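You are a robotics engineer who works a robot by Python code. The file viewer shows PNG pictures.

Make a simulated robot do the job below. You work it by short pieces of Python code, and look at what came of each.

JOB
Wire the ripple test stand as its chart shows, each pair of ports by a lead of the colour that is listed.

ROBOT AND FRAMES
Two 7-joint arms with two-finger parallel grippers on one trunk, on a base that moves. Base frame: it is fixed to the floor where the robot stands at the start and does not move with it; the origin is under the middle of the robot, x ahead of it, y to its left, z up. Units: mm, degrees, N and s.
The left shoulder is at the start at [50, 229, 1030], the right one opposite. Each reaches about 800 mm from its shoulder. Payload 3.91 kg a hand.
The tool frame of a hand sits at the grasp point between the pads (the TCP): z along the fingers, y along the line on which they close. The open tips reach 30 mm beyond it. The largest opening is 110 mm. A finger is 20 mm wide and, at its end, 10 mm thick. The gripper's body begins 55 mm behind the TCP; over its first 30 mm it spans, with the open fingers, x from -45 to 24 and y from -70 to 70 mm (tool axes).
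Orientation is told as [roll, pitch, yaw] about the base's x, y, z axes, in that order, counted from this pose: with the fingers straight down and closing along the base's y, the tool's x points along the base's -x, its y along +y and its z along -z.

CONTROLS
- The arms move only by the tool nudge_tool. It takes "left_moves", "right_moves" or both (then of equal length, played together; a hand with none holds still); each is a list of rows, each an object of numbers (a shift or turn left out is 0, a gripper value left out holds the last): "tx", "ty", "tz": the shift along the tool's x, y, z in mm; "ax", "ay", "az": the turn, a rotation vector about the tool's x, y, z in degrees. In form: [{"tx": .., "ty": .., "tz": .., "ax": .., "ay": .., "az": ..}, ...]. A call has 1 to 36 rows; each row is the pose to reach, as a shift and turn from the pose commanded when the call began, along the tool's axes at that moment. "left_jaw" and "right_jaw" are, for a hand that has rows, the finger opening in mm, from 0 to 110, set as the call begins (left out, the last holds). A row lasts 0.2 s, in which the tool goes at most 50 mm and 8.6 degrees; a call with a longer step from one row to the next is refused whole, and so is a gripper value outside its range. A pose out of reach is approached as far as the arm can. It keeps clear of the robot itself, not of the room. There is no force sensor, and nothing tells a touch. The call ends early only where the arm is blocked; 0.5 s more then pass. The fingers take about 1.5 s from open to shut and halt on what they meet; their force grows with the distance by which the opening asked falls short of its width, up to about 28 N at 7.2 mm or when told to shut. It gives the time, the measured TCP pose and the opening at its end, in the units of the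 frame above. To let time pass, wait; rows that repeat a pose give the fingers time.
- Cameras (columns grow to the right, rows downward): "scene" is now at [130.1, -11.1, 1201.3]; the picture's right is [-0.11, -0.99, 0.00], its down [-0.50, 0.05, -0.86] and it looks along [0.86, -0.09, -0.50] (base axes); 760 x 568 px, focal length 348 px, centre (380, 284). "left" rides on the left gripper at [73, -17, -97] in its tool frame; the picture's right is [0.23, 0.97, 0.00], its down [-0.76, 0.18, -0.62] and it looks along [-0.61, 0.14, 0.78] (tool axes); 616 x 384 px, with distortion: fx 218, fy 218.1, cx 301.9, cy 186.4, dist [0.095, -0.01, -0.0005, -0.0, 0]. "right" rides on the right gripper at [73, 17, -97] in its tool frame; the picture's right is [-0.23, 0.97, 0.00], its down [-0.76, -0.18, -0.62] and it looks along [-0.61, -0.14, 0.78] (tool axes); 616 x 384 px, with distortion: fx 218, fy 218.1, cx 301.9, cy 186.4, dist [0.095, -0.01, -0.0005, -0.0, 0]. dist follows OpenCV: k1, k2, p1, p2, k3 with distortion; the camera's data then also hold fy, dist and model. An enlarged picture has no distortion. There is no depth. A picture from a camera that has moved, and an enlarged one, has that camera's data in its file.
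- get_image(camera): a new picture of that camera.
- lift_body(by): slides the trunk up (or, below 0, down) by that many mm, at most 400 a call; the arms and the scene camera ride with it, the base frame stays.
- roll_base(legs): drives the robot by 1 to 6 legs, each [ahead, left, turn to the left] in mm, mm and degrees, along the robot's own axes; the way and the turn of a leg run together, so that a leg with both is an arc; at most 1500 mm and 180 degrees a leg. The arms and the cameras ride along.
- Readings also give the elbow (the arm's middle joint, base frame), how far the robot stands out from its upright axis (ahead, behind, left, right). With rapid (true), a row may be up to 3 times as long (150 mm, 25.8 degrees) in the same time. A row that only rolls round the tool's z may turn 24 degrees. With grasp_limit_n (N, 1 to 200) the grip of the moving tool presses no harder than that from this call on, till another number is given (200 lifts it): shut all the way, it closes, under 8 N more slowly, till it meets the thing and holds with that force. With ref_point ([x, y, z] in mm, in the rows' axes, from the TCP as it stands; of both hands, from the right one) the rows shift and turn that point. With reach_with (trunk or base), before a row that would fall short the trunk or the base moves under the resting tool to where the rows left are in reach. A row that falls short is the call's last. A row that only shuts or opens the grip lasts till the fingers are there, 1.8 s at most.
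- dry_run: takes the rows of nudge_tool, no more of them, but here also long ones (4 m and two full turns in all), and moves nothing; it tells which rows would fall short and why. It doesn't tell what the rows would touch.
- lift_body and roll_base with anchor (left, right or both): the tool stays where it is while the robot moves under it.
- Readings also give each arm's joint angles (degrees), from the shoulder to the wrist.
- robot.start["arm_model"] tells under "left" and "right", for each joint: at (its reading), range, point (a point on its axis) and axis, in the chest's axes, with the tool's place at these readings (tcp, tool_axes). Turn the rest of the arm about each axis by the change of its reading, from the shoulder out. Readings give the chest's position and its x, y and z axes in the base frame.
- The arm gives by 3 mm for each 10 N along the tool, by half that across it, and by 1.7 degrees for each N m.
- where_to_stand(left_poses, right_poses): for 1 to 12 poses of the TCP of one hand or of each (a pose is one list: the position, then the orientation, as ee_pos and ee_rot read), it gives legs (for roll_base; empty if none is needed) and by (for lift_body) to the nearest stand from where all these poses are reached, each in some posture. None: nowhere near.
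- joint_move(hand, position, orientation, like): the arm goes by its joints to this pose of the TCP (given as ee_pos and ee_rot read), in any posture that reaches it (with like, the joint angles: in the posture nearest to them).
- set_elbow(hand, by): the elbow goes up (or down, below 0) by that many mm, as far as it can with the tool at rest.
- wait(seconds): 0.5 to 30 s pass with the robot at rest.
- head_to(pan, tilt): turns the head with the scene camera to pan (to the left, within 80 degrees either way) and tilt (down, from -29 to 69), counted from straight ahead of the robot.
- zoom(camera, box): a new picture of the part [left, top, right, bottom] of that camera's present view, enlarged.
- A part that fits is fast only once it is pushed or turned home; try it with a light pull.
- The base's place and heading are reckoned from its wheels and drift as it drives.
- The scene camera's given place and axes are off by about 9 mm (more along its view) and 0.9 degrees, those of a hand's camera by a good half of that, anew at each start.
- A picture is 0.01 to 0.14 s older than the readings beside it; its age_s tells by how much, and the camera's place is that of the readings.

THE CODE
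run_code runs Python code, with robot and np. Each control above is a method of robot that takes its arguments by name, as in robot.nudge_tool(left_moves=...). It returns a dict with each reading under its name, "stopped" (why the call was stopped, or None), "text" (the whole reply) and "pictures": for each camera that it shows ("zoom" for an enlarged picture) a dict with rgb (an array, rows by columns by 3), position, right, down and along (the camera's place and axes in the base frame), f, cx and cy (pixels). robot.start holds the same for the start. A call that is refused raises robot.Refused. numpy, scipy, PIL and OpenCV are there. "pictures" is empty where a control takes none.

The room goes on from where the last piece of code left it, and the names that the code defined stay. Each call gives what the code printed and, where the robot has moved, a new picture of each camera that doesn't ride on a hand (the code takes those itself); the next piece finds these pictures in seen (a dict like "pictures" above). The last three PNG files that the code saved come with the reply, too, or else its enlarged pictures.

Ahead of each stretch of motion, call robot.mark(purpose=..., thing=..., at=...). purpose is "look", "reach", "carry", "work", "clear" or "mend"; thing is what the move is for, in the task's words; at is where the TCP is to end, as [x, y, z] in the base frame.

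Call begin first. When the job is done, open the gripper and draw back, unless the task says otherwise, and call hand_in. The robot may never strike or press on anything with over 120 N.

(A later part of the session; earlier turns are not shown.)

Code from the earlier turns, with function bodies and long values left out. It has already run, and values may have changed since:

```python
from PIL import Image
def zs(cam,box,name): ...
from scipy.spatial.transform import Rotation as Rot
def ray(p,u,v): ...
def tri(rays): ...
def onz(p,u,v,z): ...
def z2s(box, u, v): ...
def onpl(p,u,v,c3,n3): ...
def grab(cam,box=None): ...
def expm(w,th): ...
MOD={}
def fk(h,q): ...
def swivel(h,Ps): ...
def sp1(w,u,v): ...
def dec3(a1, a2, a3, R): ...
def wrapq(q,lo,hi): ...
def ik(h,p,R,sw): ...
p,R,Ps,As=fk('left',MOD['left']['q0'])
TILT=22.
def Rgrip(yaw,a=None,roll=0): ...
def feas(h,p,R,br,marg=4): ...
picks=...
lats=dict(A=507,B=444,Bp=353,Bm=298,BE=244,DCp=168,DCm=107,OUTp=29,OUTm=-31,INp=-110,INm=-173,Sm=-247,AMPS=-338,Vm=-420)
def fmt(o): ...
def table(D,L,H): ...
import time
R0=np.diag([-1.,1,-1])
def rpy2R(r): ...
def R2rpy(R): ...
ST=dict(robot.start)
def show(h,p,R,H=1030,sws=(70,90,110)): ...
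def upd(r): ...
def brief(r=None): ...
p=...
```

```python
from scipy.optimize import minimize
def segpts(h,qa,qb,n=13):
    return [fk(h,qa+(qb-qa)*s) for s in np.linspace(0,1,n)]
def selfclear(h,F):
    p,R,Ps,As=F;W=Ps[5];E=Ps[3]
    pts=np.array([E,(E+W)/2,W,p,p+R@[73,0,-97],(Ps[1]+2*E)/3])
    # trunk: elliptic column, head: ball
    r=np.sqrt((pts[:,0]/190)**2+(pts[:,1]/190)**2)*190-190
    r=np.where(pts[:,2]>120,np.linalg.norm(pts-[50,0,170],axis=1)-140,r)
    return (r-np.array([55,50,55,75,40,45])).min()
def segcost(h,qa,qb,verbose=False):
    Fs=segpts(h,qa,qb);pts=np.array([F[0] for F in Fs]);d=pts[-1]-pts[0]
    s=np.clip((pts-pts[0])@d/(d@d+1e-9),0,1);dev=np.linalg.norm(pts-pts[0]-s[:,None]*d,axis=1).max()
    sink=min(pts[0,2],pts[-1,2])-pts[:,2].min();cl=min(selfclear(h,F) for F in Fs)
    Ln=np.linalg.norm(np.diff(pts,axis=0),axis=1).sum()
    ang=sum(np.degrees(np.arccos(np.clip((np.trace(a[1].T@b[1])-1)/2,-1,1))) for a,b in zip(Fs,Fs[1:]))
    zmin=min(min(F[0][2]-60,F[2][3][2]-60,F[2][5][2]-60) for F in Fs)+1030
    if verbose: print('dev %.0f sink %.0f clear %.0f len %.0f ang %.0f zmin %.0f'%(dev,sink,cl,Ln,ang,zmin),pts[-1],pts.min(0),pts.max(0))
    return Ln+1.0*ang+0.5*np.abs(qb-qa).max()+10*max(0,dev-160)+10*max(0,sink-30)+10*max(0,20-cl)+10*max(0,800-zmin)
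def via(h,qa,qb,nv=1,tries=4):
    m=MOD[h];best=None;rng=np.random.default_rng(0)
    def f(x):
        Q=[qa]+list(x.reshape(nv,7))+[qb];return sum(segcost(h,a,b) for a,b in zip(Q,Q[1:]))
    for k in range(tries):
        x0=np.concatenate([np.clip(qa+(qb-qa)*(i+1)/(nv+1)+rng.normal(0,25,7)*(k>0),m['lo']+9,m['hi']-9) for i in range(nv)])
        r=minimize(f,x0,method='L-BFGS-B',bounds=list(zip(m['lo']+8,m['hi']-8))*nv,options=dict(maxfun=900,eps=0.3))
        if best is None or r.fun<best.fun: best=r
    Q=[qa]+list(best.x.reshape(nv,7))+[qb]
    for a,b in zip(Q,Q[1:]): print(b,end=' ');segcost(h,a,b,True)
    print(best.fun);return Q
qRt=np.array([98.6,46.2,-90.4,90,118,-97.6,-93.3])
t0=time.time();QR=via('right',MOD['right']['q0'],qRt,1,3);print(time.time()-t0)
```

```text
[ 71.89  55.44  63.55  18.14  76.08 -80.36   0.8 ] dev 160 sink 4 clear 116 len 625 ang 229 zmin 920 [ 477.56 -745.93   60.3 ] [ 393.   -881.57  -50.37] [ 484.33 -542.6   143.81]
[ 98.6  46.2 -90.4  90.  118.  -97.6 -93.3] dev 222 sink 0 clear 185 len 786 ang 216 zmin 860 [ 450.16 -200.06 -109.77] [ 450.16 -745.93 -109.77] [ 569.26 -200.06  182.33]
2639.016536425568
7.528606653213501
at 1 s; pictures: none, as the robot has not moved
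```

```python
def qsol(h,p,R,sw,H=1030,br=-1):
    s=[x for x in ik(h,np.array(p,float)-[0,0,H],R,sw) if x[1][5]*br>0 and x[1][0]>-20]
    return max(s,key=lambda x:x[0]) if s else None
def cma(f,x0,lo,hi,sig=30,it=40,n=40,seed=0):
    rng=np.random.default_rng(seed);mu=x0.copy();C=np.eye(len(x0))*sig**2;best=(f(x0),x0)
    for i in range(it):
        X=np.clip(rng.multivariate_normal(mu,C,n),lo,hi);F=np.array([f(x) for x in X]);o=np.argsort(F)[:n//4]
        if F[o[0]]<best[0]: best=(F[o[0]],X[o[0]])
        D=X[o]-mu;C=0.6*C+0.4*(D.T@D/len(o))+1e-2*np.eye(len(x0));mu=X[o].mean(0)
    return best
def via(h,qa,qb,nv=1,seed=0,it=40):
    m=MOD[h]
    def f(x):
        Q=[qa]+list(x.reshape(nv,7))+[qb];return sum(segcost(h,a,b) for a,b in zip(Q,Q[1:]))
    x0=np.concatenate([qa+(qb-qa)*(i+1)/(nv+1) for i in range(nv)])
    c,x=cma(f,x0,np.tile(m['lo']+9,nv),np.tile(m['hi']-9,nv),seed=seed,it=it)
    Q=[qa]+list(x.reshape(nv,7))+[qb]
    for a,b in zip(Q,Q[1:]): print(b,end=' ');segcost(h,a,b,True)
    print(c);return Q
for p,yw,a,sw in [([480,-420,900],130,15,90),([470,-330,900],130,18,90)]:
    mg,q=qsol('right',p,Rgrip(yw,a),sw);print(mg,q)
    QR=via('right',MOD['right']['q0'],q,1)
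    QR2=via('right',MOD['right']['q0'],q,2,it=50)
```

```text
12.971815050103615 [ 100.11   61.32  -95.45   71.68  106.8  -102.03 -117.77]
[  1.47  66.68  48.77  19.81 151.02 -92.09 -41.44] dev 158 sink 20 clear 116 len 597 ang 257 zmin 801 [ 290.79 -773.84  -84.56] [ 290.79 -905.65 -104.57] [ 400.97 -542.6   -19.76]
[ 100.11   61.32  -95.45   71.68  106.8  -102.03 -117.77] dev 68 sink 0 clear 192 len 468 ang 169 zmin 806 [ 480.06 -420.11 -130.03] [ 290.79 -773.84 -130.03] [ 510.31 -413.45  -84.56]
1647.824824797002
[ 71.89 -10.26  93.12  85.13  98.74 -31.34  16.96] dev 49 sink 30 clear 85 len 234 ang 146 zmin 827 [ 485.66 -642.95  -67.28] [ 393.   -686.33  -96.83] [ 486.34 -542.6   -46.2 ]
[  26.58   62.52   31.04   39.44  130.75 -103.63  -49.88] dev 115 sink 0 clear 85 len 280 ang 144 zmin 800 [ 399.6  -628.73  -39.9 ] [ 399.6  -674.48  -67.28] [ 485.66 -622.94   57.84]
[ 100.11   61.32  -95.45   71.68  106.8  -102.03 -117.77] dev 61 sink 0 clear 192 len 309 ang 127 zmin 840 [ 480.06 -420.11 -130.03] [ 399.6  -628.73 -130.03] [ 507.61 -407.13  -39.9 ]
1392.4204481770448
16.091245491224683 [  98.68   58.31  -93.45   83.08  111.61  -98.91 -103.14]
[  3.39  65.25  45.21  23.56 154.12 -86.84  -8.47] dev 152 sink 22 clear 116 len 602 ang 236 zmin 805 [ 312.86 -773.72  -79.45] [ 312.86 -903.35 -101.83] [ 399.29 -542.6    -3.9 ]
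[  98.68   58.31  -93.45   83.08  111.61  -98.91 -103.14] dev 101 sink 0 clear 191 len 559 ang 188 zmin 805 [ 470.08 -330.1  -130.04] [ 312.86 -773.72 -130.04] [ 522.06 -326.37  -76.38]
1734.3029370056274
[ 82.13 -13.65  70.23  84.84  56.39  31.22  64.38] dev 79 sink 8 clear 82 len 229 ang 105 zmin 916 [ 480.16 -623.43   27.87] [ 380.53 -650.97  -54.5 ] [ 480.16 -542.6    27.87]
[  9.77  76.35  17.95  54.42 154.79 -81.98 -15.15] dev 114 sink 0 clear 82 len 299 ang 169 zmin 801 [ 432.84 -605.25   13.49] [ 432.84 -717.1    13.49] [ 511.56 -605.25   93.99]
[  98.68   58.31  -93.45   83.08  111.61  -98.91 -103.14] dev 33 sink 0 clear 197 len 338 ang 148 zmin 840 [ 470.08 -330.1  -130.04] [ 432.84 -605.25 -130.04] [ 492.45 -324.62   13.49]
1425.6692919739426
at 1 s; pictures: none, as the robot has not moved
```

```python
def chestT():
    return np.array(ST['chest position'],float),np.array(ST['chest axes'],float).T
def jmove(h,q):
    c,Rc=chestT();p,R,_,_=fk(h,np.array(q,float))
    r=upd(robot.joint_move(hand=h,position=[float(x) for x in c+Rc@p],orientation=[float(x) for x in R2rpy(Rc@R)],like=[float(x) for x in q]))
    print(h,'t',r['t'],r['stopped'],r[h+'_joint angles'],r[h+'_ee_pos'],r['chest position']);return r
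robot.mark(purpose='reach',thing='black lead',at=[480,-420,900])
try:
    for q in [[71.89,-10.26,93.12,85.13,98.74,-31.34,16.96],[26.58,62.52,31.04,39.44,130.75,-103.63,-49.88],[100.11,61.32,-95.45,71.68,106.8,-102.03,-117.77]]:
        r=jmove('right',q)
        if r['stopped'] or np.abs(np.array(r['right_joint angles'])-q).max()>25: break
except robot.Refused as e: print('refused',e)
brief()
p=grab('right');Image.fromarray(p['rgb']).resize((1232,768),Image.LANCZOS).save('right.png')
```

```text
refused it found no way there; nothing moved
left [388.6, 152.3, 1043.7] [0.0, 0.0, 0.2] w 110.1 q [106.5, 38.6, -71.6, 105.3, -68.4, 113.3, -106.6] el [290.7, 408.6, 1109.3]
right [392.6, -542.5, 983.9] [0.0, 0.1, 0.1] w 110.0 q [133.9, 4.6, 115.2, 82.1, 40.7, 74.9, 110.5] el [277.9, -271.8, 1237.5]
t 0.0 base [-1.0, 3.7, 0.1] chest [-0.4, 0.6, 1030.5] head [-6.3, 30.2] out [438.0, 295.0, 475.0, 613.0]
at 1 s; pictures: scene, right.png
```

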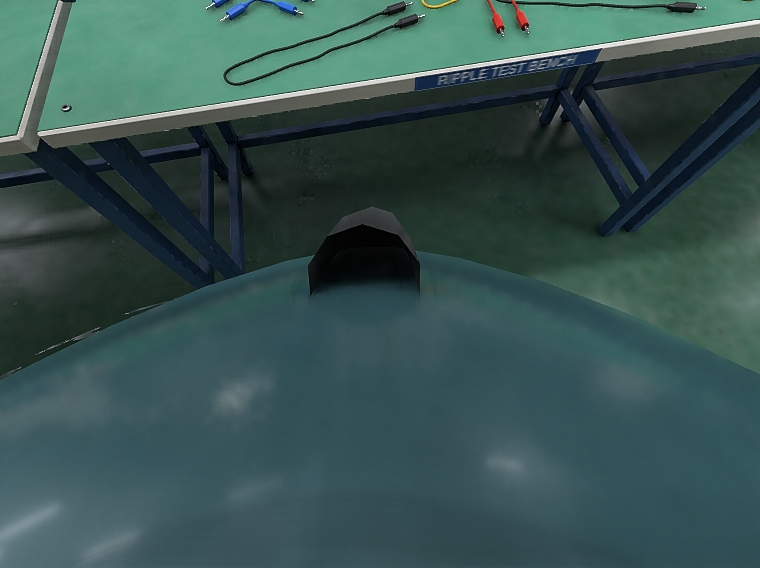

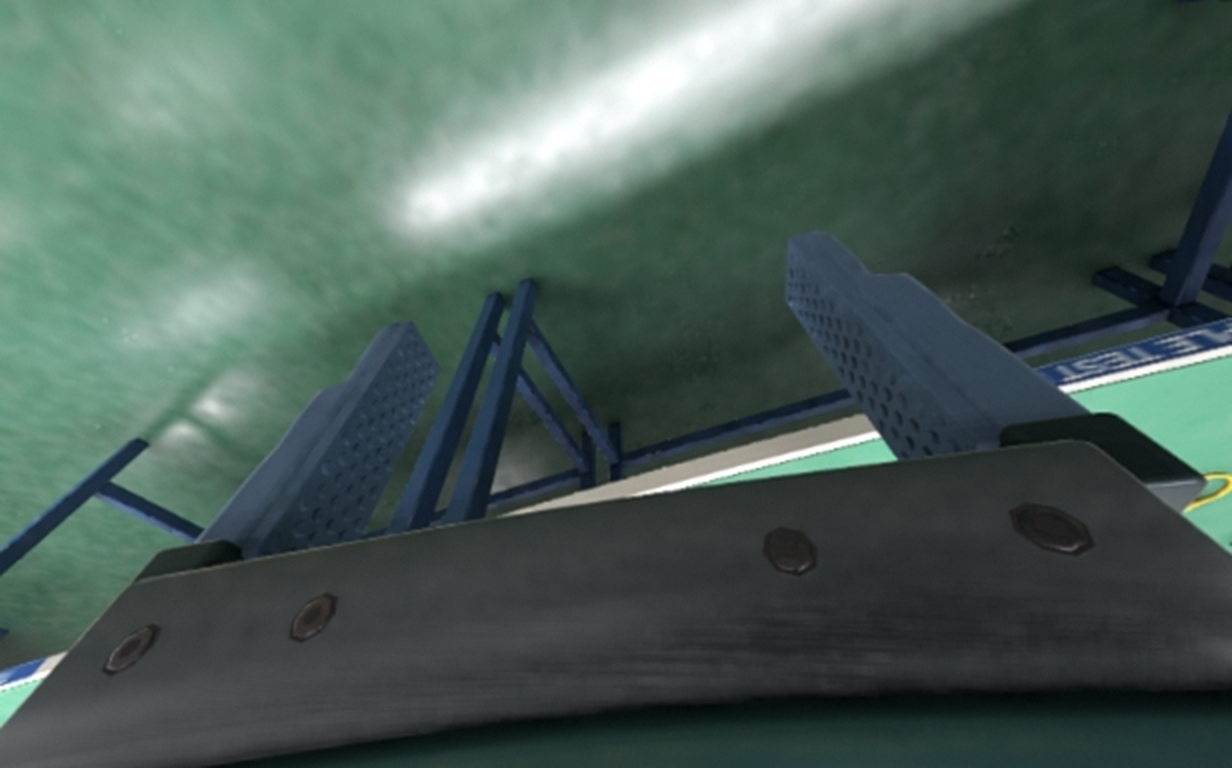

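```python
robot.mark(purpose='reach',thing='black lead',at=[480,-420,900])
qT=np.array([100.11,61.32,-95.45,71.68,106.8,-102.03,-117.77])
cands=[[26.58,62.52,31.04,39.44,130.75,-103.63,-49.88],[1.47,66.68,48.77,19.81,151.02,-92.09,-41.44],[71.89,55.44,63.55,18.14,76.08,-80.36,0.8]]
for q in cands: segcost('right',MOD['right']['q0'],np.array(q),True);segcost('right',np.array(q),qT,True)
for q in cands:
    try:
        r=jmove('right',q);break
    except robot.Refused as e: print('refused',e)
brief()
```

```text
dev 305 sink 23 clear 116 len 879 ang 289 zmin 853 [ 399.59 -628.74  -39.9 ] [ 309.71 -880.35  -68.98] [ 447.95 -542.6   158.84]
dev 61 sink 0 clear 192 len 309 ang 127 zmin 840 [ 480.05 -420.1  -130.03] [ 399.59 -628.74 -130.03] [ 507.6  -407.12  -39.9 ]
dev 158 sink 20 clear 116 len 597 ang 257 zmin 801 [ 290.79 -773.86  -84.54] [ 290.79 -905.66 -104.57] [ 400.97 -542.6   -19.75]
dev 68 sink 0 clear 192 len 468 ang 169 zmin 806 [ 480.05 -420.1  -130.03] [ 290.79 -773.86 -130.03] [ 510.31 -413.44  -84.54]
dev 160 sink 4 clear 116 len 625 ang 229 zmin 920 [ 477.55 -745.93   60.3 ] [ 393.   -881.57  -50.37] [ 484.31 -542.6   143.8 ]
dev 167 sink 0 clear 199 len 553 ang 221 zmin 840 [ 480.05 -420.1  -130.03] [ 477.55 -745.93 -130.03] [ 556.84 -420.1   137.53]
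refused it found no way there; nothing moved
refused it found no way there; nothing moved
refused it found no way there; nothing moved
left [388.6, 152.3, 1043.7] [0.0, 0.0, 0.2] w 110.1 q [106.5, 38.6, -71.6, 105.3, -68.4, 113.3, -106.6] el [290.7, 408.6, 1109.3]
right [392.6, -542.5, 983.9] [0.0, 0.1, 0.1] w 110.0 q [133.9, 4.6, 115.2, 82.1, 40.7, 74.9, 110.5] el [277.9, -271.8, 1237.5]
t 0.0 base [-1.0, 3.7, 0.1] chest [-0.4, 0.6, 1030.5] head [-6.3, 30.2] out [438.0, 295.0, 475.0, 613.0]
at 1 s; pictures: scene
```

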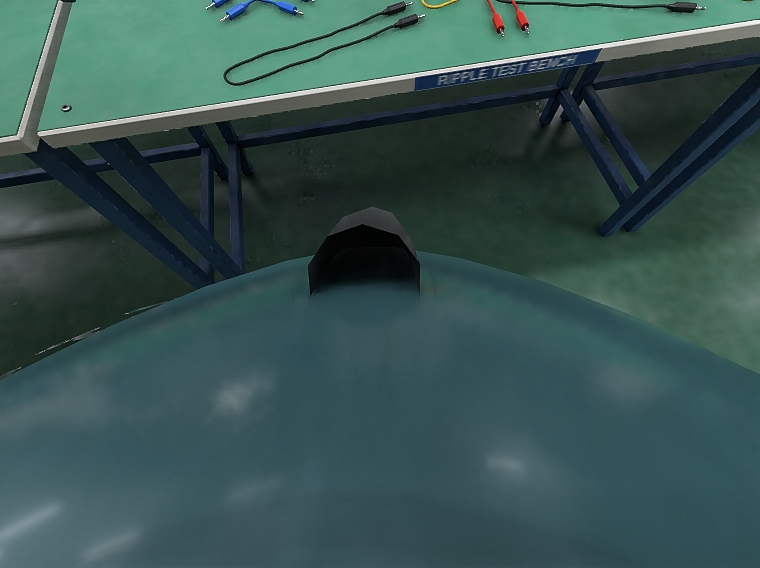

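```python
S1Z=[grab('scene',[x,0,x+127,95]) for x in (190,330,440,620)]
robot.mark(purpose='look',thing='leads and ports of the ripple test stand',at=[388.6,152.3,1043.7])
upd(robot.head_to(pan=-14,tilt=36))
robot.mark(purpose='reach',thing='black lead',at=[480,-420,900])
for q in [[71.89,-10.26,93.12,85.13,98.74,-31.34,16.96]]+cands[1:]:
    try:
        r=jmove('right',q);break
    except robot.Refused as e: print('refused',e)
brief()
```

```text
refused it found no way there; nothing moved
refused it found no way there; nothing moved
refused it found no way there; nothing moved
left [388.6, 152.3, 1043.7] [0.0, 0.0, 0.2] w 110.1 q [106.5, 38.6, -71.6, 105.3, -68.4, 113.3, -106.7] el [290.7, 408.6, 1109.3]
right [392.6, -542.5, 983.9] [0.0, 0.1, 0.1] w 110.0 q [133.9, 4.6, 115.2, 82.1, 40.7, 74.9, 110.5] el [277.9, -271.8, 1237.5]
t 2.8 base [-1.0, 3.7, 0.1] chest [-0.4, 0.6, 1030.5] head [-14.1, 35.9] out [438.0, 295.0, 475.0, 613.0]
at 3 s; pictures: scene, 032_zoom.png, 033_zoom.png, 034_zoom.png
```

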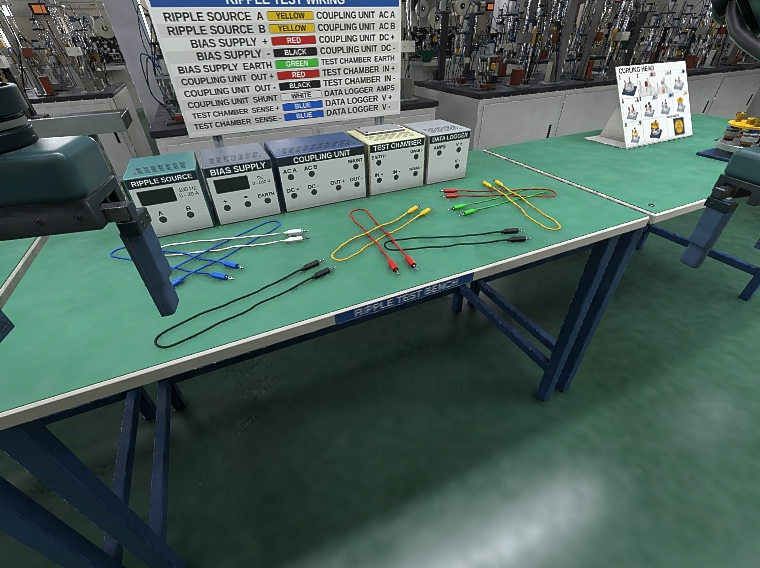

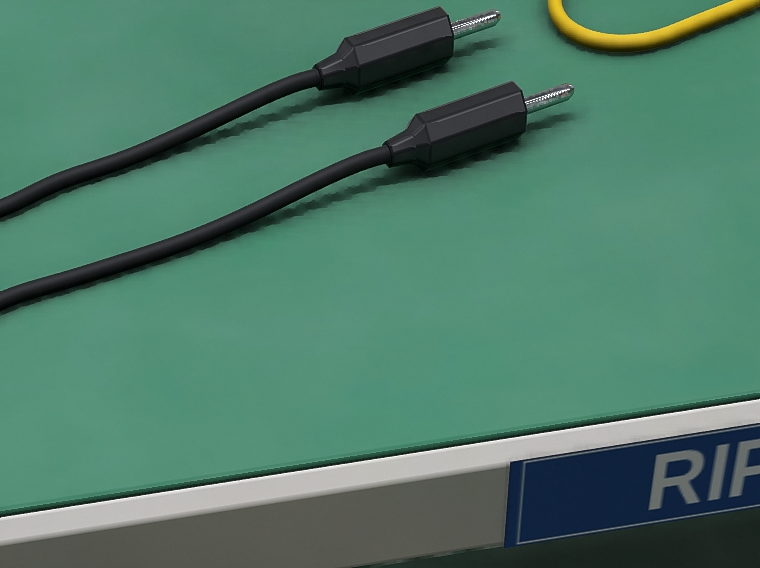

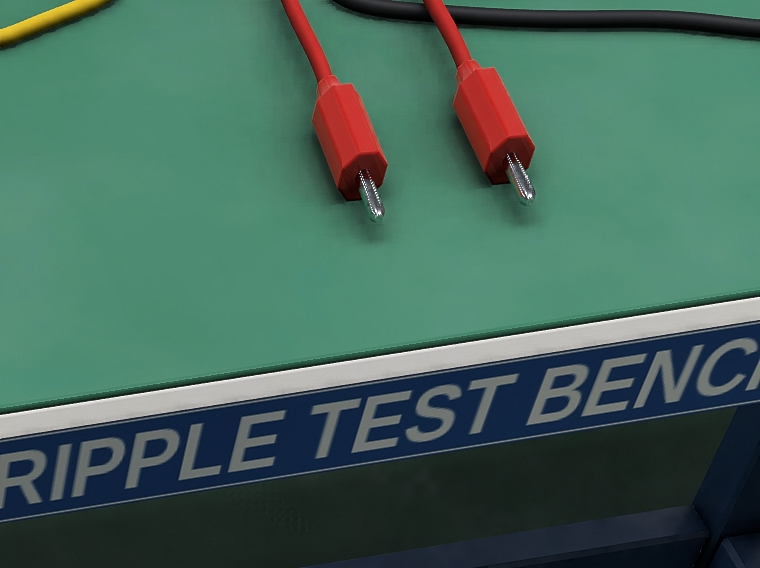

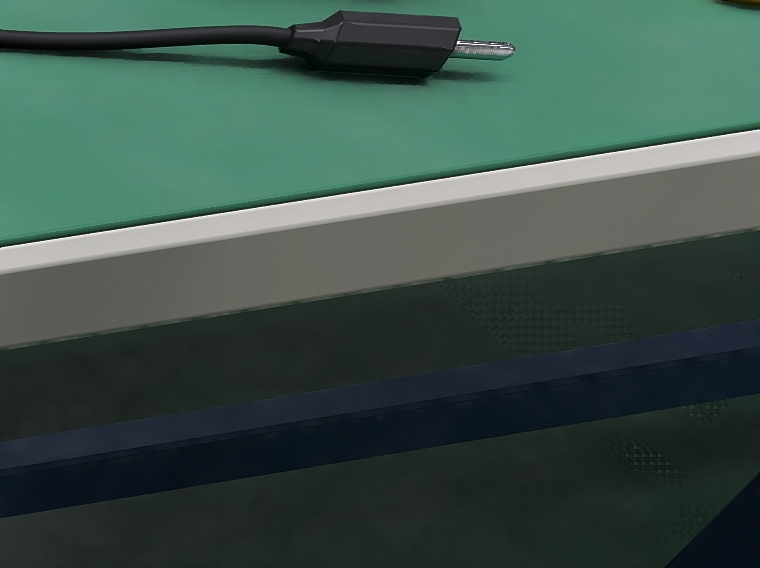

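```python
S2=seen['scene']
def pose(h): return np.array(ST[h+'_ee_pos'],float),rpy2R(ST[h+'_ee_rot'])
def row(p0,Ra,p,R):
    t=Ra.T@(p-p0);a=Rot.from_matrix(Ra.T@R).as_rotvec(degrees=True)
    return dict(tx=float(t[0]),ty=float(t[1]),tz=float(t[2]),ax=float(a[0]),ay=float(a[1]),az=float(a[2]))
p0,Ra=pose('right')
r=robot.dry_run(right_moves=[row(p0,Ra,np.array([450,-400,930.]),Rgrip(-100))]);print(r)
r=robot.dry_run(right_moves=[row(p0,Ra,np.array([450,-400,930.]),Rgrip(69))]);print(r)
r=robot.dry_run(right_moves=[row(p0,Ra,np.array([600,-200,850.]),Rgrip(0))]);print(r)
p0,Ra=pose('left')
r=robot.dry_run(left_moves=[row(p0,Ra,np.array([420,100,930.]),Rgrip(-100))]);print(r)
r=robot.where_to_stand(right_poses=[[1125,-22,830,0,-22,13]]);print(r)
```

```text
{'stopped': None, 'text': 'right hand would fall short: row 1 (row 1: joint 2, 7 at its end (1 is at the shoulder); short by 49.0 mm and 30.0 degrees; another posture of the arm reaches the last pose; with reach_with the robot looks for a place from which the rows are in reach)', 'right hand would fall short': 'row 1 (row 1: joint 2, 7 at its end (1 is at the shoulder); short by 49.0 mm and 30.0 degrees; another posture of the arm reaches the last pose; with reach_with the robot looks for a place from which the rows are in reach)', 'pictures': {}}
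{'stopped': None, 'text': 'every row is in reach', 'every row is in reach': '', 'pictures': {}}
{'stopped': None, 'text': "right hand would fall short: row 1 (row 1: the arm would meet the robot's body; short by 113.0 mm and 6.0 degrees; another posture of the arm reaches the last pose; with reach_with the robot looks for a place from which the rows are in reach)", 'right hand would fall short': "row 1 (row 1: the arm would meet the robot's body; short by 113.0 mm and 6.0 degrees; another posture of the arm reaches the last pose; with reach_with the robot looks for a place from which the rows are in reach)", 'pictures': {}}
{'stopped': None, 'text': 'left hand would fall short: row 1 (row 1: joint 6, 7 at its end (1 is at the shoulder); short by 43.0 mm and 33.0 degrees; another posture of the arm reaches the last pose; with reach_with the robot looks for a place from which the rows are in reach)', 'left hand would fall short': 'row 1 (row 1: joint 6, 7 at its end (1 is at the shoulder); short by 43.0 mm and 33.0 degrees; another posture of the arm reaches the last pose; with reach_with the robot looks for a place from which the rows are in reach)', 'pictures': {}}
{'stopped': None, 'text': 'legs: [[375.0, 0.0, 0.0], [0.0, 0.0, 60.0]]\nby: 0.0', 'legs': [[375.0, 0.0, 0.0], [0.0, 0.0, 60.0]], 'by': 0.0, 'pictures': {}}
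at 3 s; pictures: scene
```

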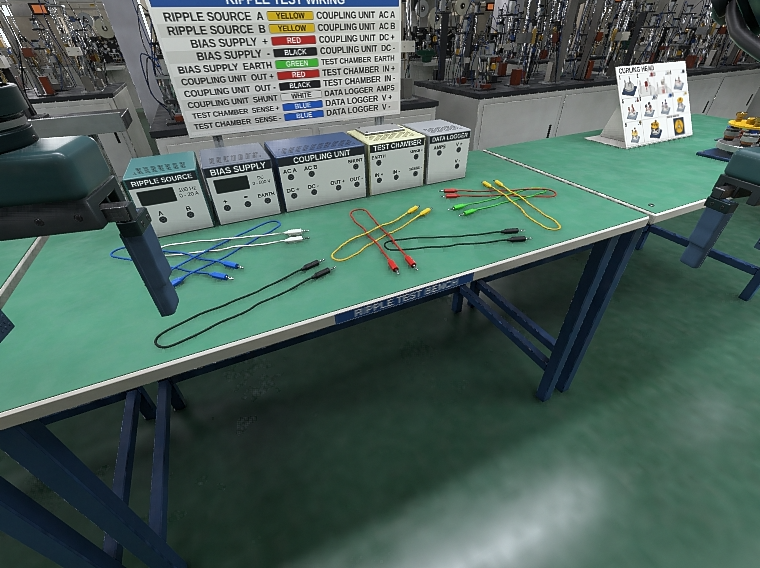

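```python
mg,qLT=qsol('left',[420,150,930],Rgrip(-90,22),90);print(mg,qLT)
QL=via('left',MOD['left']['q0'],qLT,1)
robot.mark(purpose='reach',thing='black lead',at=[420,150,930])
```

```text
32.82452662034348 [101.3   53.15 -89.6  111.18 111.31 -77.55 -32.03]
[ 121.     82.99 -138.    135.     16.98   16.81  -67.67] dev 78 sink 0 clear 64 len 208 ang 172 zmin 882 [370.62 146.66 -87.78] [310.91 103.61 -87.78] [388.2 151.9  13.7]
[101.3   53.15 -89.6  111.18 111.31 -77.55 -32.03] dev 91 sink 15 clear 134 len 242 ang 128 zmin 855 [ 420.04  149.96 -100.14] [ 370.62  146.66 -114.67] [501.27 191.58 -85.98]
844.716439017419
at 3 s; pictures: none, as the robot has not moved
```

```python
def via(h,qa,qb,nv=1,seed=0,it=40,mar=20,lo=None,hi=None):
    m=MOD[h]
    lo=m['lo']+mar if lo is None else np.array(lo,float);hi=m['hi']-mar if hi is None else np.array(hi,float)
    def f(x):
        Q=[qa]+list(x.reshape(nv,7))+[qb];return sum(segcost(h,a,b) for a,b in zip(Q,Q[1:]))
    x0=np.clip(np.concatenate([qa+(qb-qa)*(i+1)/(nv+1) for i in range(nv)]),np.tile(lo,nv),np.tile(hi,nv))
    c,x=cma(f,x0,np.tile(lo,nv),np.tile(hi,nv),seed=seed,it=it)
    Q=[qa]+list(x.reshape(nv,7))+[qb]
    for a,b in zip(Q,Q[1:]): print(b,end=' ');segcost(h,a,b,True)
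    print(c);return Q
QL=via('left',MOD['left']['q0'],qLT,1,lo=[60,20,-120,30,-140,-90,-150],hi=[140,110,0,122,140,-22,150])
try:
    r=jmove('left',QL[1])
    if not r['stopped'] and np.abs(np.array(r['left_joint angles'])-QL[1]).max()<30: r=jmove('left',QL[2])
except robot.Refused as e: print('refused',e)
brief()
```

```text
[ 106.27   63.05 -119.7   122.     10.65  -22.    -42.81] dev 123 sink 0 clear 100 len 389 ang 199 zmin 852 [ 521.9   165.75 -117.57] [ 360.25   30.69 -117.57] [521.9  165.75  13.7 ]
[101.3   53.15 -89.6  111.18 111.31 -77.55 -32.03] dev 34 sink 8 clear 181 len 176 ang 105 zmin 844 [ 420.04  149.96 -100.14] [ 420.04  149.96 -125.6 ] [ 544.42  193.66 -100.14]
987.7464652711842
left t 6.3 None [104.3, 63.6, -117.8, 122.0, 12.0, -22.1, -45.0] [521.6, 165.6, 912.6] [-1.0, -0.2, 1033.0]
left t 9.1 None [105.1, 53.1, -93.8, 111.3, 113.2, -75.9, -32.5] [418.9, 150.8, 933.4] [0.1, 0.3, 1031.5]
left [418.9, 150.8, 933.4] [-0.2, -21.9, -89.8] w 110.1 q [105.1, 53.1, -93.8, 111.3, 113.2, -75.9, -32.5] el [246.3, 462.9, 1081.5]
right [392.6, -542.4, 984.0] [0.0, 0.1, 0.1] w 110.0 q [133.8, 4.6, 115.2, 82.2, 40.7, 74.8, 110.4] el [276.5, -274.0, 1236.3]
t 9.1 base [-1.0, 3.7, 0.1] chest [0.1, 0.3, 1031.5] head [-14.1, 35.9] out [489.0, 295.0, 528.0, 612.0]
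at 9 s; pictures: scene
```

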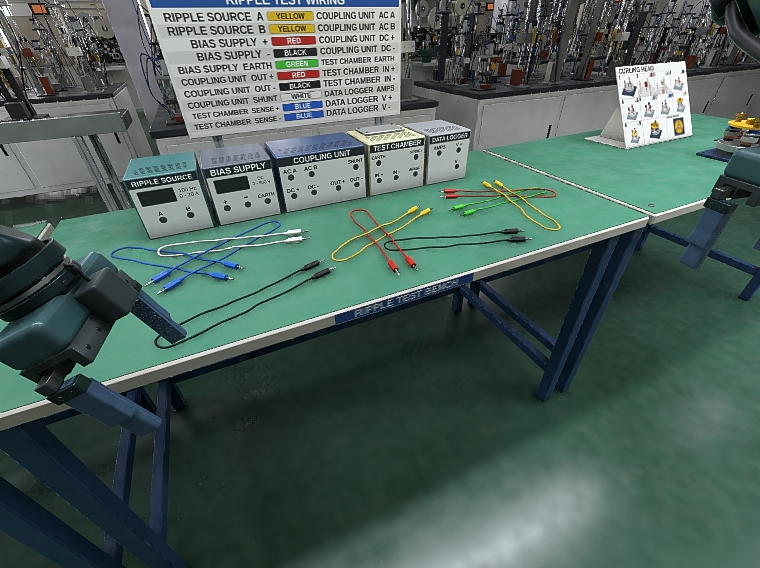

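```python
def devs(h,qa,qb):
    pts=np.array([F[0] for F in segpts(h,np.array(qa,float),np.array(qb,float))]);s=np.linspace(0,1,len(pts))
    return np.linalg.norm(pts-pts[0]-s[:,None]*(pts[-1]-pts[0]),axis=1).max()
qR0=np.array(ST['right_joint angles'])
for q in cands: print(devs('right',qR0,q))
print(devs('left',MOD['left']['q0'],QL[1]))
_sc=segcost
def segcost(h,qa,qb,verbose=False):
    d=devs(h,qa,qb)
    if verbose: print('d2 %.0f'%d,end=' ')
    return _sc(h,qa,qb,verbose)+10*max(0,d-110)
for seed in (0,1):
    Q=via('right',qR0,qT,2,seed=seed,it=45,lo=[10,18,-120,35,-140,-100,-150],hi=[145,110,120,122,140,100,150])
    globals()['QR%d'%seed]=Q
```

```text
341.4338729672636
252.04730214710588
252.64650893589481
153.88585204891785
[ 62.8   18.68  89.63  59.24  91.08 -36.66  35.91] d2 108 dev 37 sink 26 clear 114 len 315 ang 150 zmin 803 [ 458.61 -785.16  -79.5 ] [ 392.98 -805.98 -105.81] [ 458.61 -542.67  -46.77]
[ 17.58  65.21  38.36  44.22 118.67 -90.63 -24.85] d2 79 dev 79 sink 0 clear 144 len 221 ang 136 zmin 803 [ 405.51 -676.93  -55.62] [ 405.51 -790.99  -79.5 ] [ 458.61 -676.93    7.34]
[ 100.11   61.32  -95.45   71.68  106.8  -102.03 -117.77] d2 109 dev 59 sink 0 clear 193 len 341 ang 152 zmin 840 [ 480.05 -420.1  -130.03] [ 405.51 -676.93 -130.03] [ 518.18 -410.87  -55.62]
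1468.3958612477425
[ 64.41  18.06  86.12  52.54 110.91 -35.7   20.9 ] d2 109 dev 28 sink 21 clear 113 len 305 ang 149 zmin 809 [ 488.09 -771.6   -65.66] [ 392.98 -793.61  -86.95] [ 490.67 -542.67  -46.77]
[ 13.6   66.97  27.11  38.27 140.   -92.13 -34.96] d2 82 dev 79 sink 0 clear 144 len 236 ang 134 zmin 808 [ 400.11 -665.42  -74.95] [ 400.11 -779.36  -74.95] [ 488.09 -665.42    6.84]
[ 100.11   61.32  -95.45   71.68  106.8  -102.03 -117.77] d2 105 dev 40 sink 0 clear 194 len 313 ang 148 zmin 840 [ 480.05 -420.1  -130.03] [ 400.11 -665.42 -130.03] [ 506.13 -409.01  -74.95]
1432.2995324974008
at 9 s; pictures: none, as the robot has not moved
```

```python
robot.mark(purpose='reach',thing='black lead',at=[480,-420,900])
try:
    for q in QR1[1:]:
        r=jmove('right',q)
        if r['stopped'] or np.abs(np.array(r['right_joint angles'])-q).max()>30: break
except robot.Refused as e: print('refused',e)
brief()
p=grab('right');Image.fromarray(p['rgb']).resize((1232,768),Image.LANCZOS).save('right.png');RT=p
```

```text
refused it found no way there; nothing moved
left [418.9, 150.8, 933.4] [-0.2, -21.9, -89.8] w 110.1 q [105.1, 53.1, -93.8, 111.3, 113.2, -75.9, -32.5] el [246.3, 462.9, 1081.5]
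right [392.6, -542.4, 984.0] [0.0, 0.1, 0.1] w 110.0 q [133.8, 4.6, 115.2, 82.2, 40.7, 74.8, 110.4] el [276.5, -274.0, 1236.3]
t 9.1 base [-1.0, 3.7, 0.1] chest [0.1, 0.3, 1031.5] head [-14.1, 35.9] out [489.0, 295.0, 528.0, 612.0]
at 9 s; pictures: scene, right.png
```

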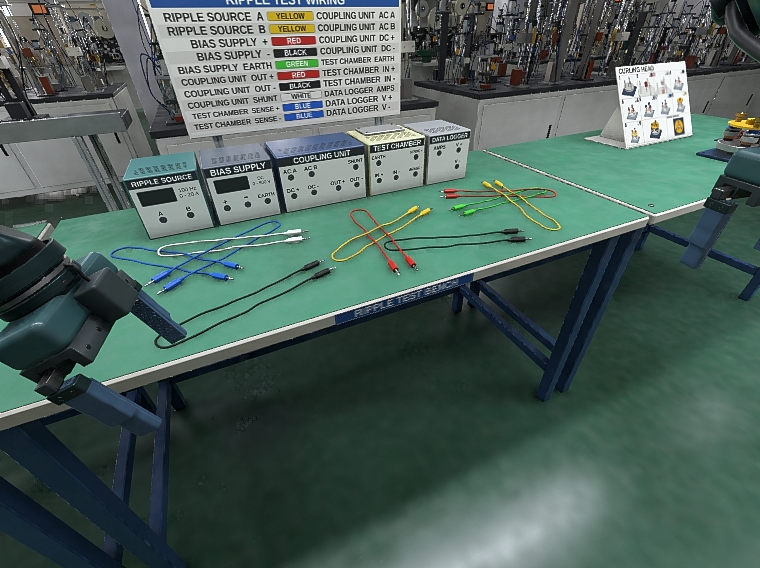

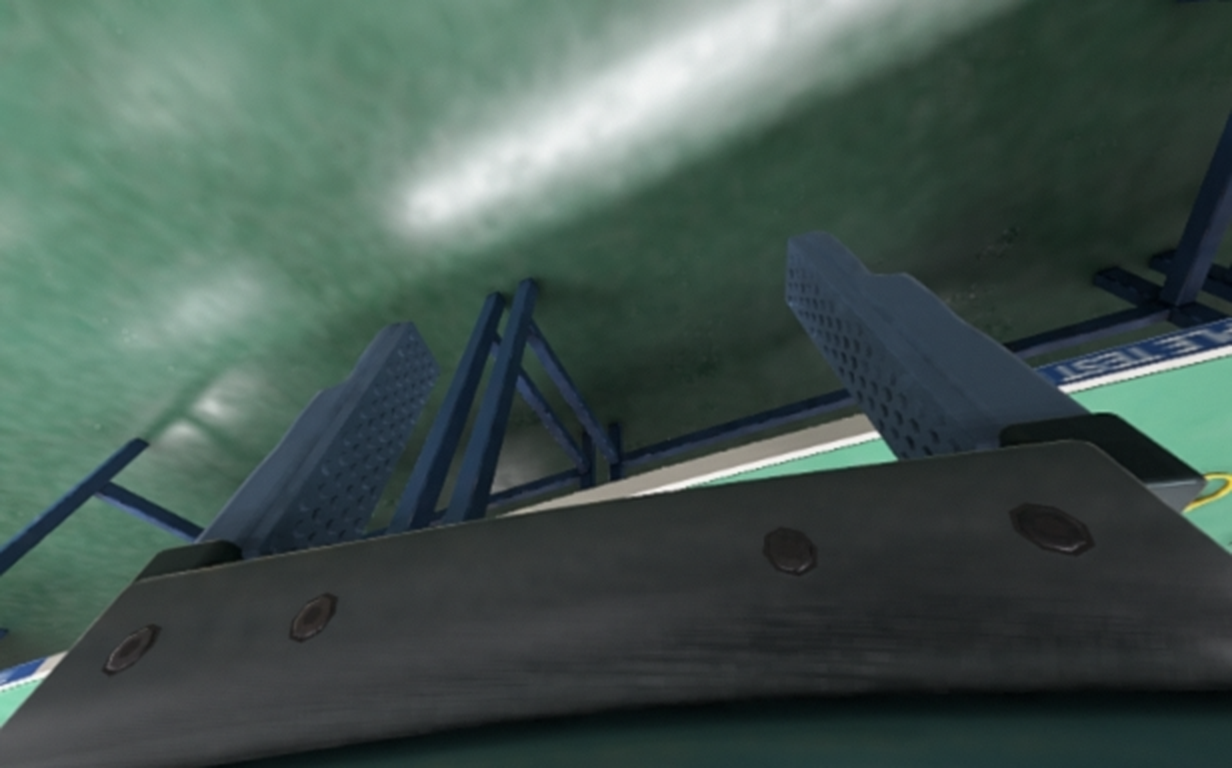

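```python
from scipy.spatial.transform import Slerp
from scipy.ndimage import gaussian_filter1d
def tile(cam,box,w=None):
    W,H=(126,94) if cam=='scene' else (102,64)
    return [grab(cam,[x,y,x+W,y+H]) for y in np.arange(box[1],box[3]-H+1+H*0.5,H*0.85) for x in np.arange(box[0],box[2]-W+1+W*0.5,W*0.85)]
FING={}
FING['right110']=[grab('right',[150,150,252,214]),grab('right',[360,105,462,169])]
FING['left110']=[grab('left',[150,110,252,174]),grab('left',[345,145,447,209])]
def dense(way,n=400):
    # way: list of (p,R); returns smooth dense path and cost-length
    P=np.array([w[0] for w in way],float);Rs=Rot.from_matrix([w[1] for w in way])
    seg=np.array([max(np.linalg.norm(P[i+1]-P[i])/50,np.degrees((Rs[i].inv()*Rs[i+1]).magnitude())/8.6,1e-3) for i in range(len(way)-1)])
    u=np.r_[0,np.cumsum(seg)];s=np.linspace(0,u[-1],n)
    Pd=np.c_[[np.interp(s,u,P[:,k]) for k in range(3)]].T
    return Pd,Slerp(u,Rs)(np.clip(s,0,u[-1])),u[-1]
def rows_for(h,way,n,blend=0.5,start=None):
    p0,Ra=start or pose(h)
    Pd,Rd,U=dense([(p0,Ra)]+list(way));N=len(Pd)
    if len(way)>1 and blend>0:
        k=min(N//8,max(1,int(blend*N/U)));pad=min(4*k,N-1)
        E=np.r_[2*Pd[0]-Pd[pad:0:-1],Pd,2*Pd[-1]-Pd[-2:-pad-2:-1]]
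        Pd=gaussian_filter1d(E,k,axis=0)[pad:pad+N]
    v=np.minimum(1,np.minimum(np.arange(1,n+1)/2.5,np.arange(n,0,-1)/3.));s=np.cumsum(v)/v.sum()
    idx=s*(N-1);out=[];ps=[]
    for i in idx:
        a=int(min(np.floor(i),N-2));f=i-a;p=Pd[a]*(1-f)+Pd[a+1]*f
        R=Slerp([0,1],Rd[a:a+2])(min(f,1)).as_matrix()
        out.append(row(p0,Ra,p,R));ps.append((p,R))
    return out,ps
def move(left=None,right=None,lj=None,rj=None,speed=0.8,n=None,dry=False,blend=0.5,check=True,**kw):
    ways={h:w for h,w in (('left',left),('right',right)) if w is not None}
    U=max(dense([pose(h)]+list(w))[2] for h,w in ways.items())
    n=n or int(np.ceil(U/speed+1.8))
    if n>36 and U/(36-1.8)<0.98: n=36
    assert n<=36,n
    a={h+'_moves':rows_for(h,w,n,blend)[0] for h,w in ways.items()}
    if check or dry:
        d=robot.dry_run(**a)['text']
        if dry or 'every row is in reach' not in d:
            print('DRY:',d);
            if not dry: raise RuntimeError('not in reach')
            return d
    if lj is not None: a['left_jaw']=float(lj)
    if rj is not None: a['right_jaw']=float(rj)
    r=upd(robot.nudge_tool(**a,**kw))
    if r['stopped']: print('STOPPED',r['stopped'])
    for h,w in ways.items():
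        p,R=pose(h);print(h,'n',n,'err',p-w[-1][0],'%.1f deg'%np.degrees(Rot.from_matrix(R.T@w[-1][1]).magnitude()),'w',r[h+'_width'],'q',np.round(r[h+'_joint angles']).astype(int),'chest z',r['chest position'][2])
    return r
robot.mark(purpose='reach',thing='black lead',at=[480,-420,900])
p,R=pose('right')
Rv=expm(np.array([1.,0,0]),np.radians(-35))@R
r=move(right=[(np.array([370,-820,990.]),Rv)],rj=34)
brief()
Image.fromarray(np.vstack([np.hstack([x['rgb'] for x in FING[k]]) for k in FING])).save('a.png')
```

```text
right n 9 err [-0.5  1.1 -1.2] 0.2 deg w 33.6 q [118  37 104  38  40  57 112] chest z 1028.9
left [419.3, 149.6, 932.6] [0.0, -22.0, -89.8] w 110.1 q [105.2, 53.0, -93.7, 111.2, 113.3, -75.9, -32.4] el [247.5, 465.1, 1080.5]
right [369.5, -818.9, 988.8] [-34.8, 0.2, -0.1] w 33.6 q [117.6, 37.0, 103.9, 37.5, 39.9, 57.3, 112.0] el [263.4, -429.6, 1135.2]
t 11.4 base [-1.0, 3.7, 0.1] chest [-0.2, -1.1, 1028.9] head [-14.1, 35.9] out [489.0, 295.0, 527.0, 859.0]
at 11 s; pictures: scene, a.png
```

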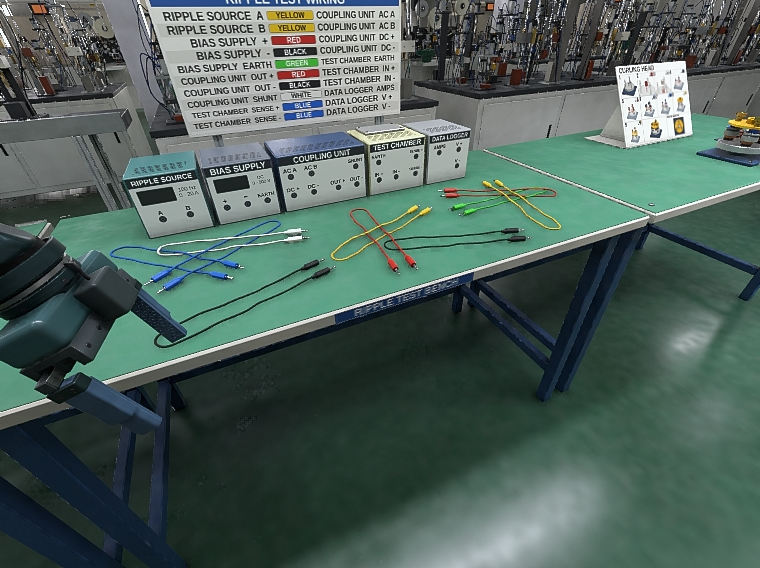

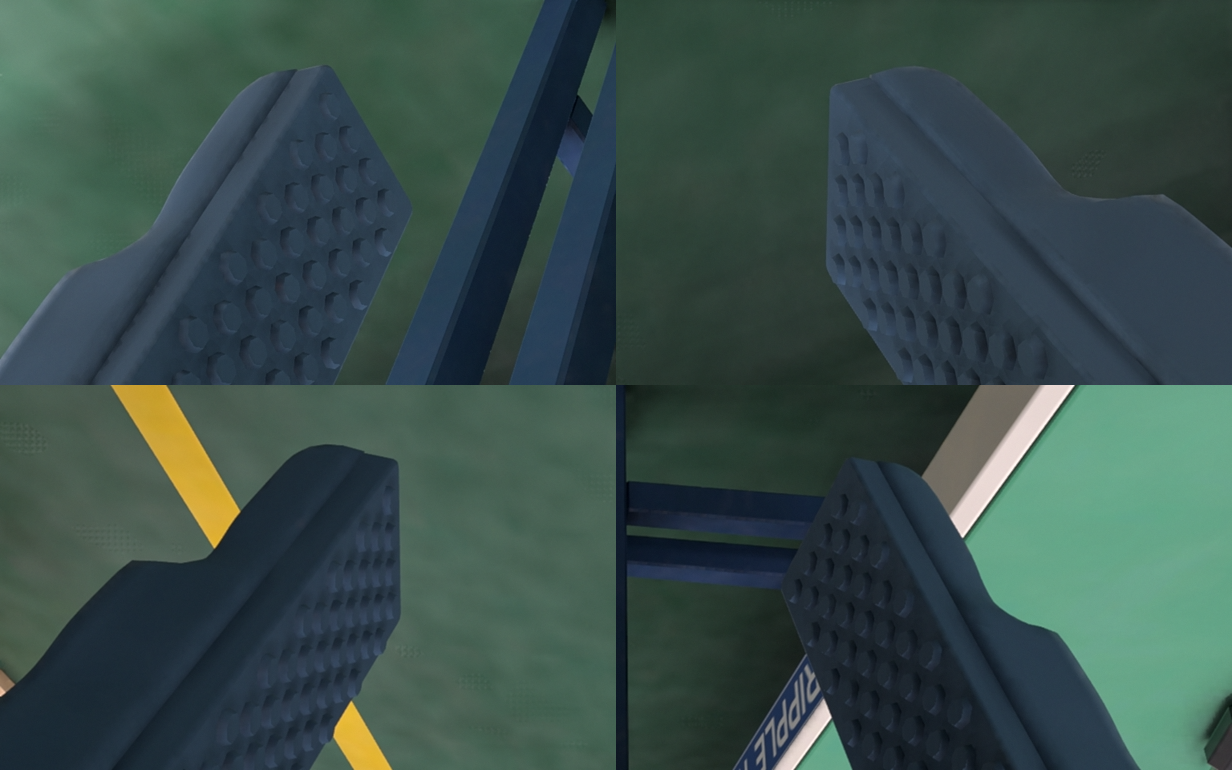

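```python
FING['right34']=[grab('right',[245,125,347,189])]
qR0=np.array(ST['right_joint angles'])
Q=via('right',qR0,qT,2,seed=1,it=45,lo=[10,36,-120,28,-140,-100,-150],hi=[145,110,120,122,140,100,150])
Q1=via('right',qR0,qT,1,seed=1,it=45,lo=[10,36,-120,20,-140,-100,-150],hi=[145,110,120,122,140,100,150])
ok=all(devs('right',a,b)<175 for a,b in zip(Q1,Q1[1:]))
try:
    for q in (Q1 if ok else Q)[1:]:
        r=jmove('right',q)
        if r['stopped'] or np.abs(np.array(r['right_joint angles'])-q).max()>30: break
except robot.Refused as e: print('refused',e)
brief()
p=grab('right');Image.fromarray(p['rgb']).resize((1232,768),Image.LANCZOS).save('right.png');RT=p
```

```text
[ 49.13  36.17  72.43  42.08 113.79 -41.07  36.6 ] d2 79 dev 77 sink 7 clear 166 len 185 ang 132 zmin 805 [ 437.02 -827.59  -55.18] [ 369.71 -901.45  -61.69] [ 437.02 -819.2   -39.13]
[ 16.17  71.06  20.4   35.74 139.76 -93.77 -16.  ] d2 60 dev 59 sink 0 clear 166 len 217 ang 113 zmin 805 [ 397.63 -669.49  -72.15] [ 397.63 -827.59  -72.15] [ 438.11 -669.49   -4.99]
[ 100.11   61.32  -95.45   71.68  106.8  -102.03 -117.77] d2 88 dev 33 sink 1 clear 198 len 298 ang 161 zmin 839 [ 480.05 -420.1  -130.03] [ 397.63 -669.49 -131.01] [ 498.24 -416.01  -72.15]
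1239.7173808855523
[ 10.02  73.23  60.15  20.   100.72 -87.1  -31.45] d2 157 dev 156 sink 0 clear 176 len 357 ang 254 zmin 868 [ 303.15 -807.74 -101.81] [ 303.15 -967.21 -101.81] [ 369.71 -807.74  -39.13]
[ 100.11   61.32  -95.45   71.68  106.8  -102.03 -117.77] d2 110 dev 84 sink 0 clear 199 len 485 ang 176 zmin 840 [ 480.05 -420.1  -130.03] [ 303.15 -807.74 -130.03] [ 514.85 -420.1   -96.65]
1894.277872486704
right t 16.1 None [11.6, 74.5, 57.3, 17.7, 102.2, -87.2, -32.4] [303.6, -808.8, 928.1] [-0.1, 0.3, 1027.7]
right t 20.9 None [94.4, 61.7, -88.0, 72.2, 103.6, -103.3, -117.0] [480.3, -420.9, 897.9] [0.6, -0.6, 1035.5]
left [419.3, 149.5, 932.7] [0.1, -22.0, -89.8] w 110.1 q [103.1, 53.2, -92.2, 111.5, 111.9, -76.1, -32.1] el [247.4, 464.2, 1079.6]
right [480.3, -420.9, 897.9] [0.0, -15.0, 129.8] w 33.6 q [94.4, 61.7, -88.0, 72.2, 103.6, -103.3, -117.0] el [213.6, -494.6, 1046.6]
t 20.9 base [-1.0, 3.7, 0.1] chest [0.6, -0.6, 1035.5] head [-14.1, 35.9] out [556.0, 295.0, 527.0, 550.0]
at 21 s; pictures: scene, right.png
```

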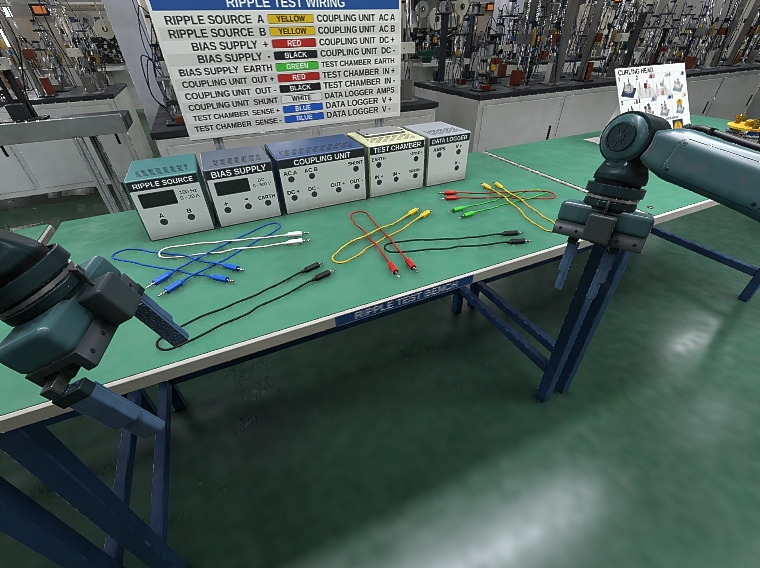

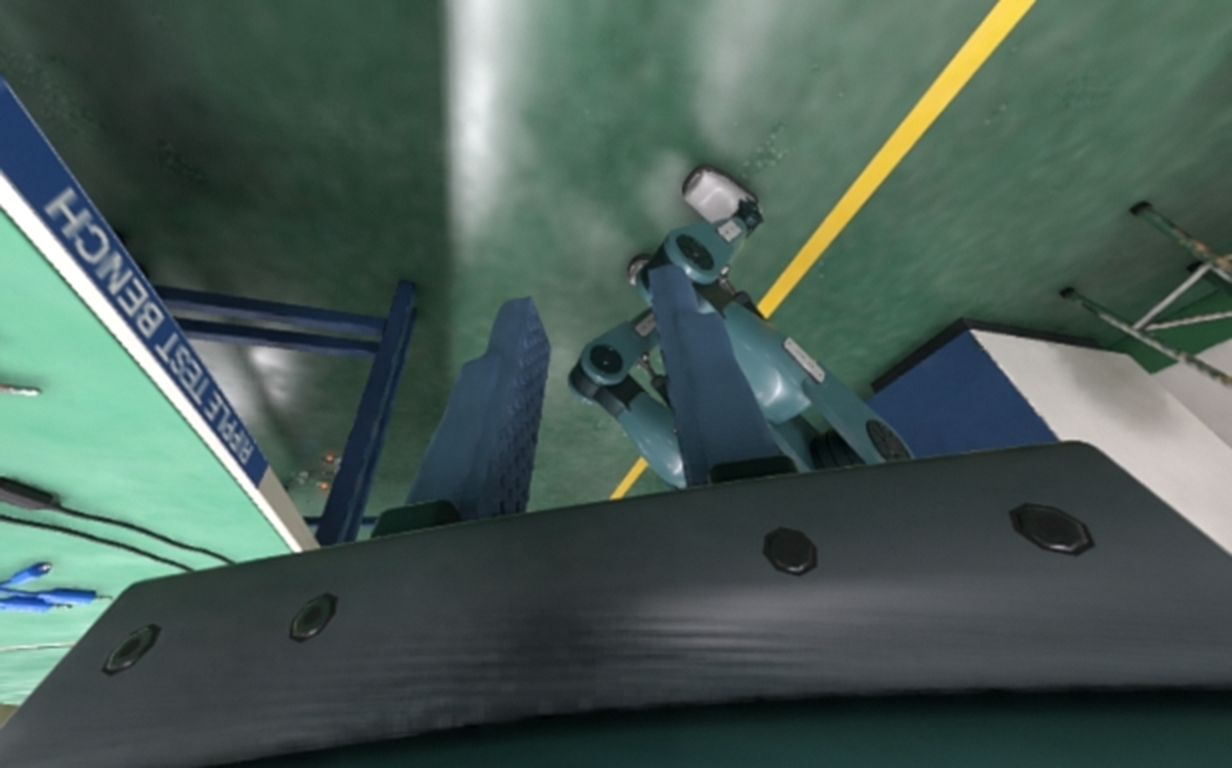

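```python
for n,(u,v) in dict(kneeR=(693,252),kneeL=(605,360),hipR=(885,440),thighFront=(770,420),footR=(700,172),footL=(635,258),kneefront=(665,240)).items():
    o,d=ray(RT,u/2,v/2)
    print(n,[o+d*(y-o[1])/d[1] for y in ((-200,-150,-100) if n[-1]!='L' else (100,150))], o+d*(30-o[2])/d[2])
p=grab('right',[270,70,480,260]);Image.fromarray(np.rot90(p['rgb'],2)).resize((1232,770),Image.LANCZOS).save('a.png')
p=zs('scene',[520,100,700,300],'b.png')
p=zs('scene',[0,215,260,450],'c.png')
```

```text
kneeR [array([ 181.76, -200.  ,  428.8 ]), array([ 125.  , -150.  ,  339.63]), array([  68.23, -100.  ,  250.46])] [-72.13  23.62  30.  ]
kneeL [array([178.  , 100.  , 417.65]), array([149.09, 150.  , 371.81])] [-66.46 522.79  30.  ]
hipR [array([ -77.42, -200.  ,  699.32]), array([-176.73, -150.  ,  654.57]), array([-276.04, -100.  ,  609.81])] [-1562.53   547.69    30.  ]
thighFront [array([ 133.66, -200.  ,  715.74]), array([  69.  , -150.  ,  673.67]), array([   4.33, -100.  ,  631.6 ])] [-920.47  615.07   30.  ]
footR [array([ 104.12, -200.  ,  144.74]), array([  34.61, -150.  ,    8.94]), array([ -34.91, -100.  , -126.85])] [  45.39 -157.75   30.  ]
footL [array([ 62.15, 100.  ,  35.35]), array([ 23.66, 150.  , -42.11])] [ 59.49 103.45  30.  ]
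kneefront [array([ 232.98, -200.  ,  428.05]), array([ 184.62, -150.  ,  338.76]), array([ 136.26, -100.  ,  249.47])] [17.39 22.9  30.  ]
at 21 s; pictures: a.png, b.png, c.png
```

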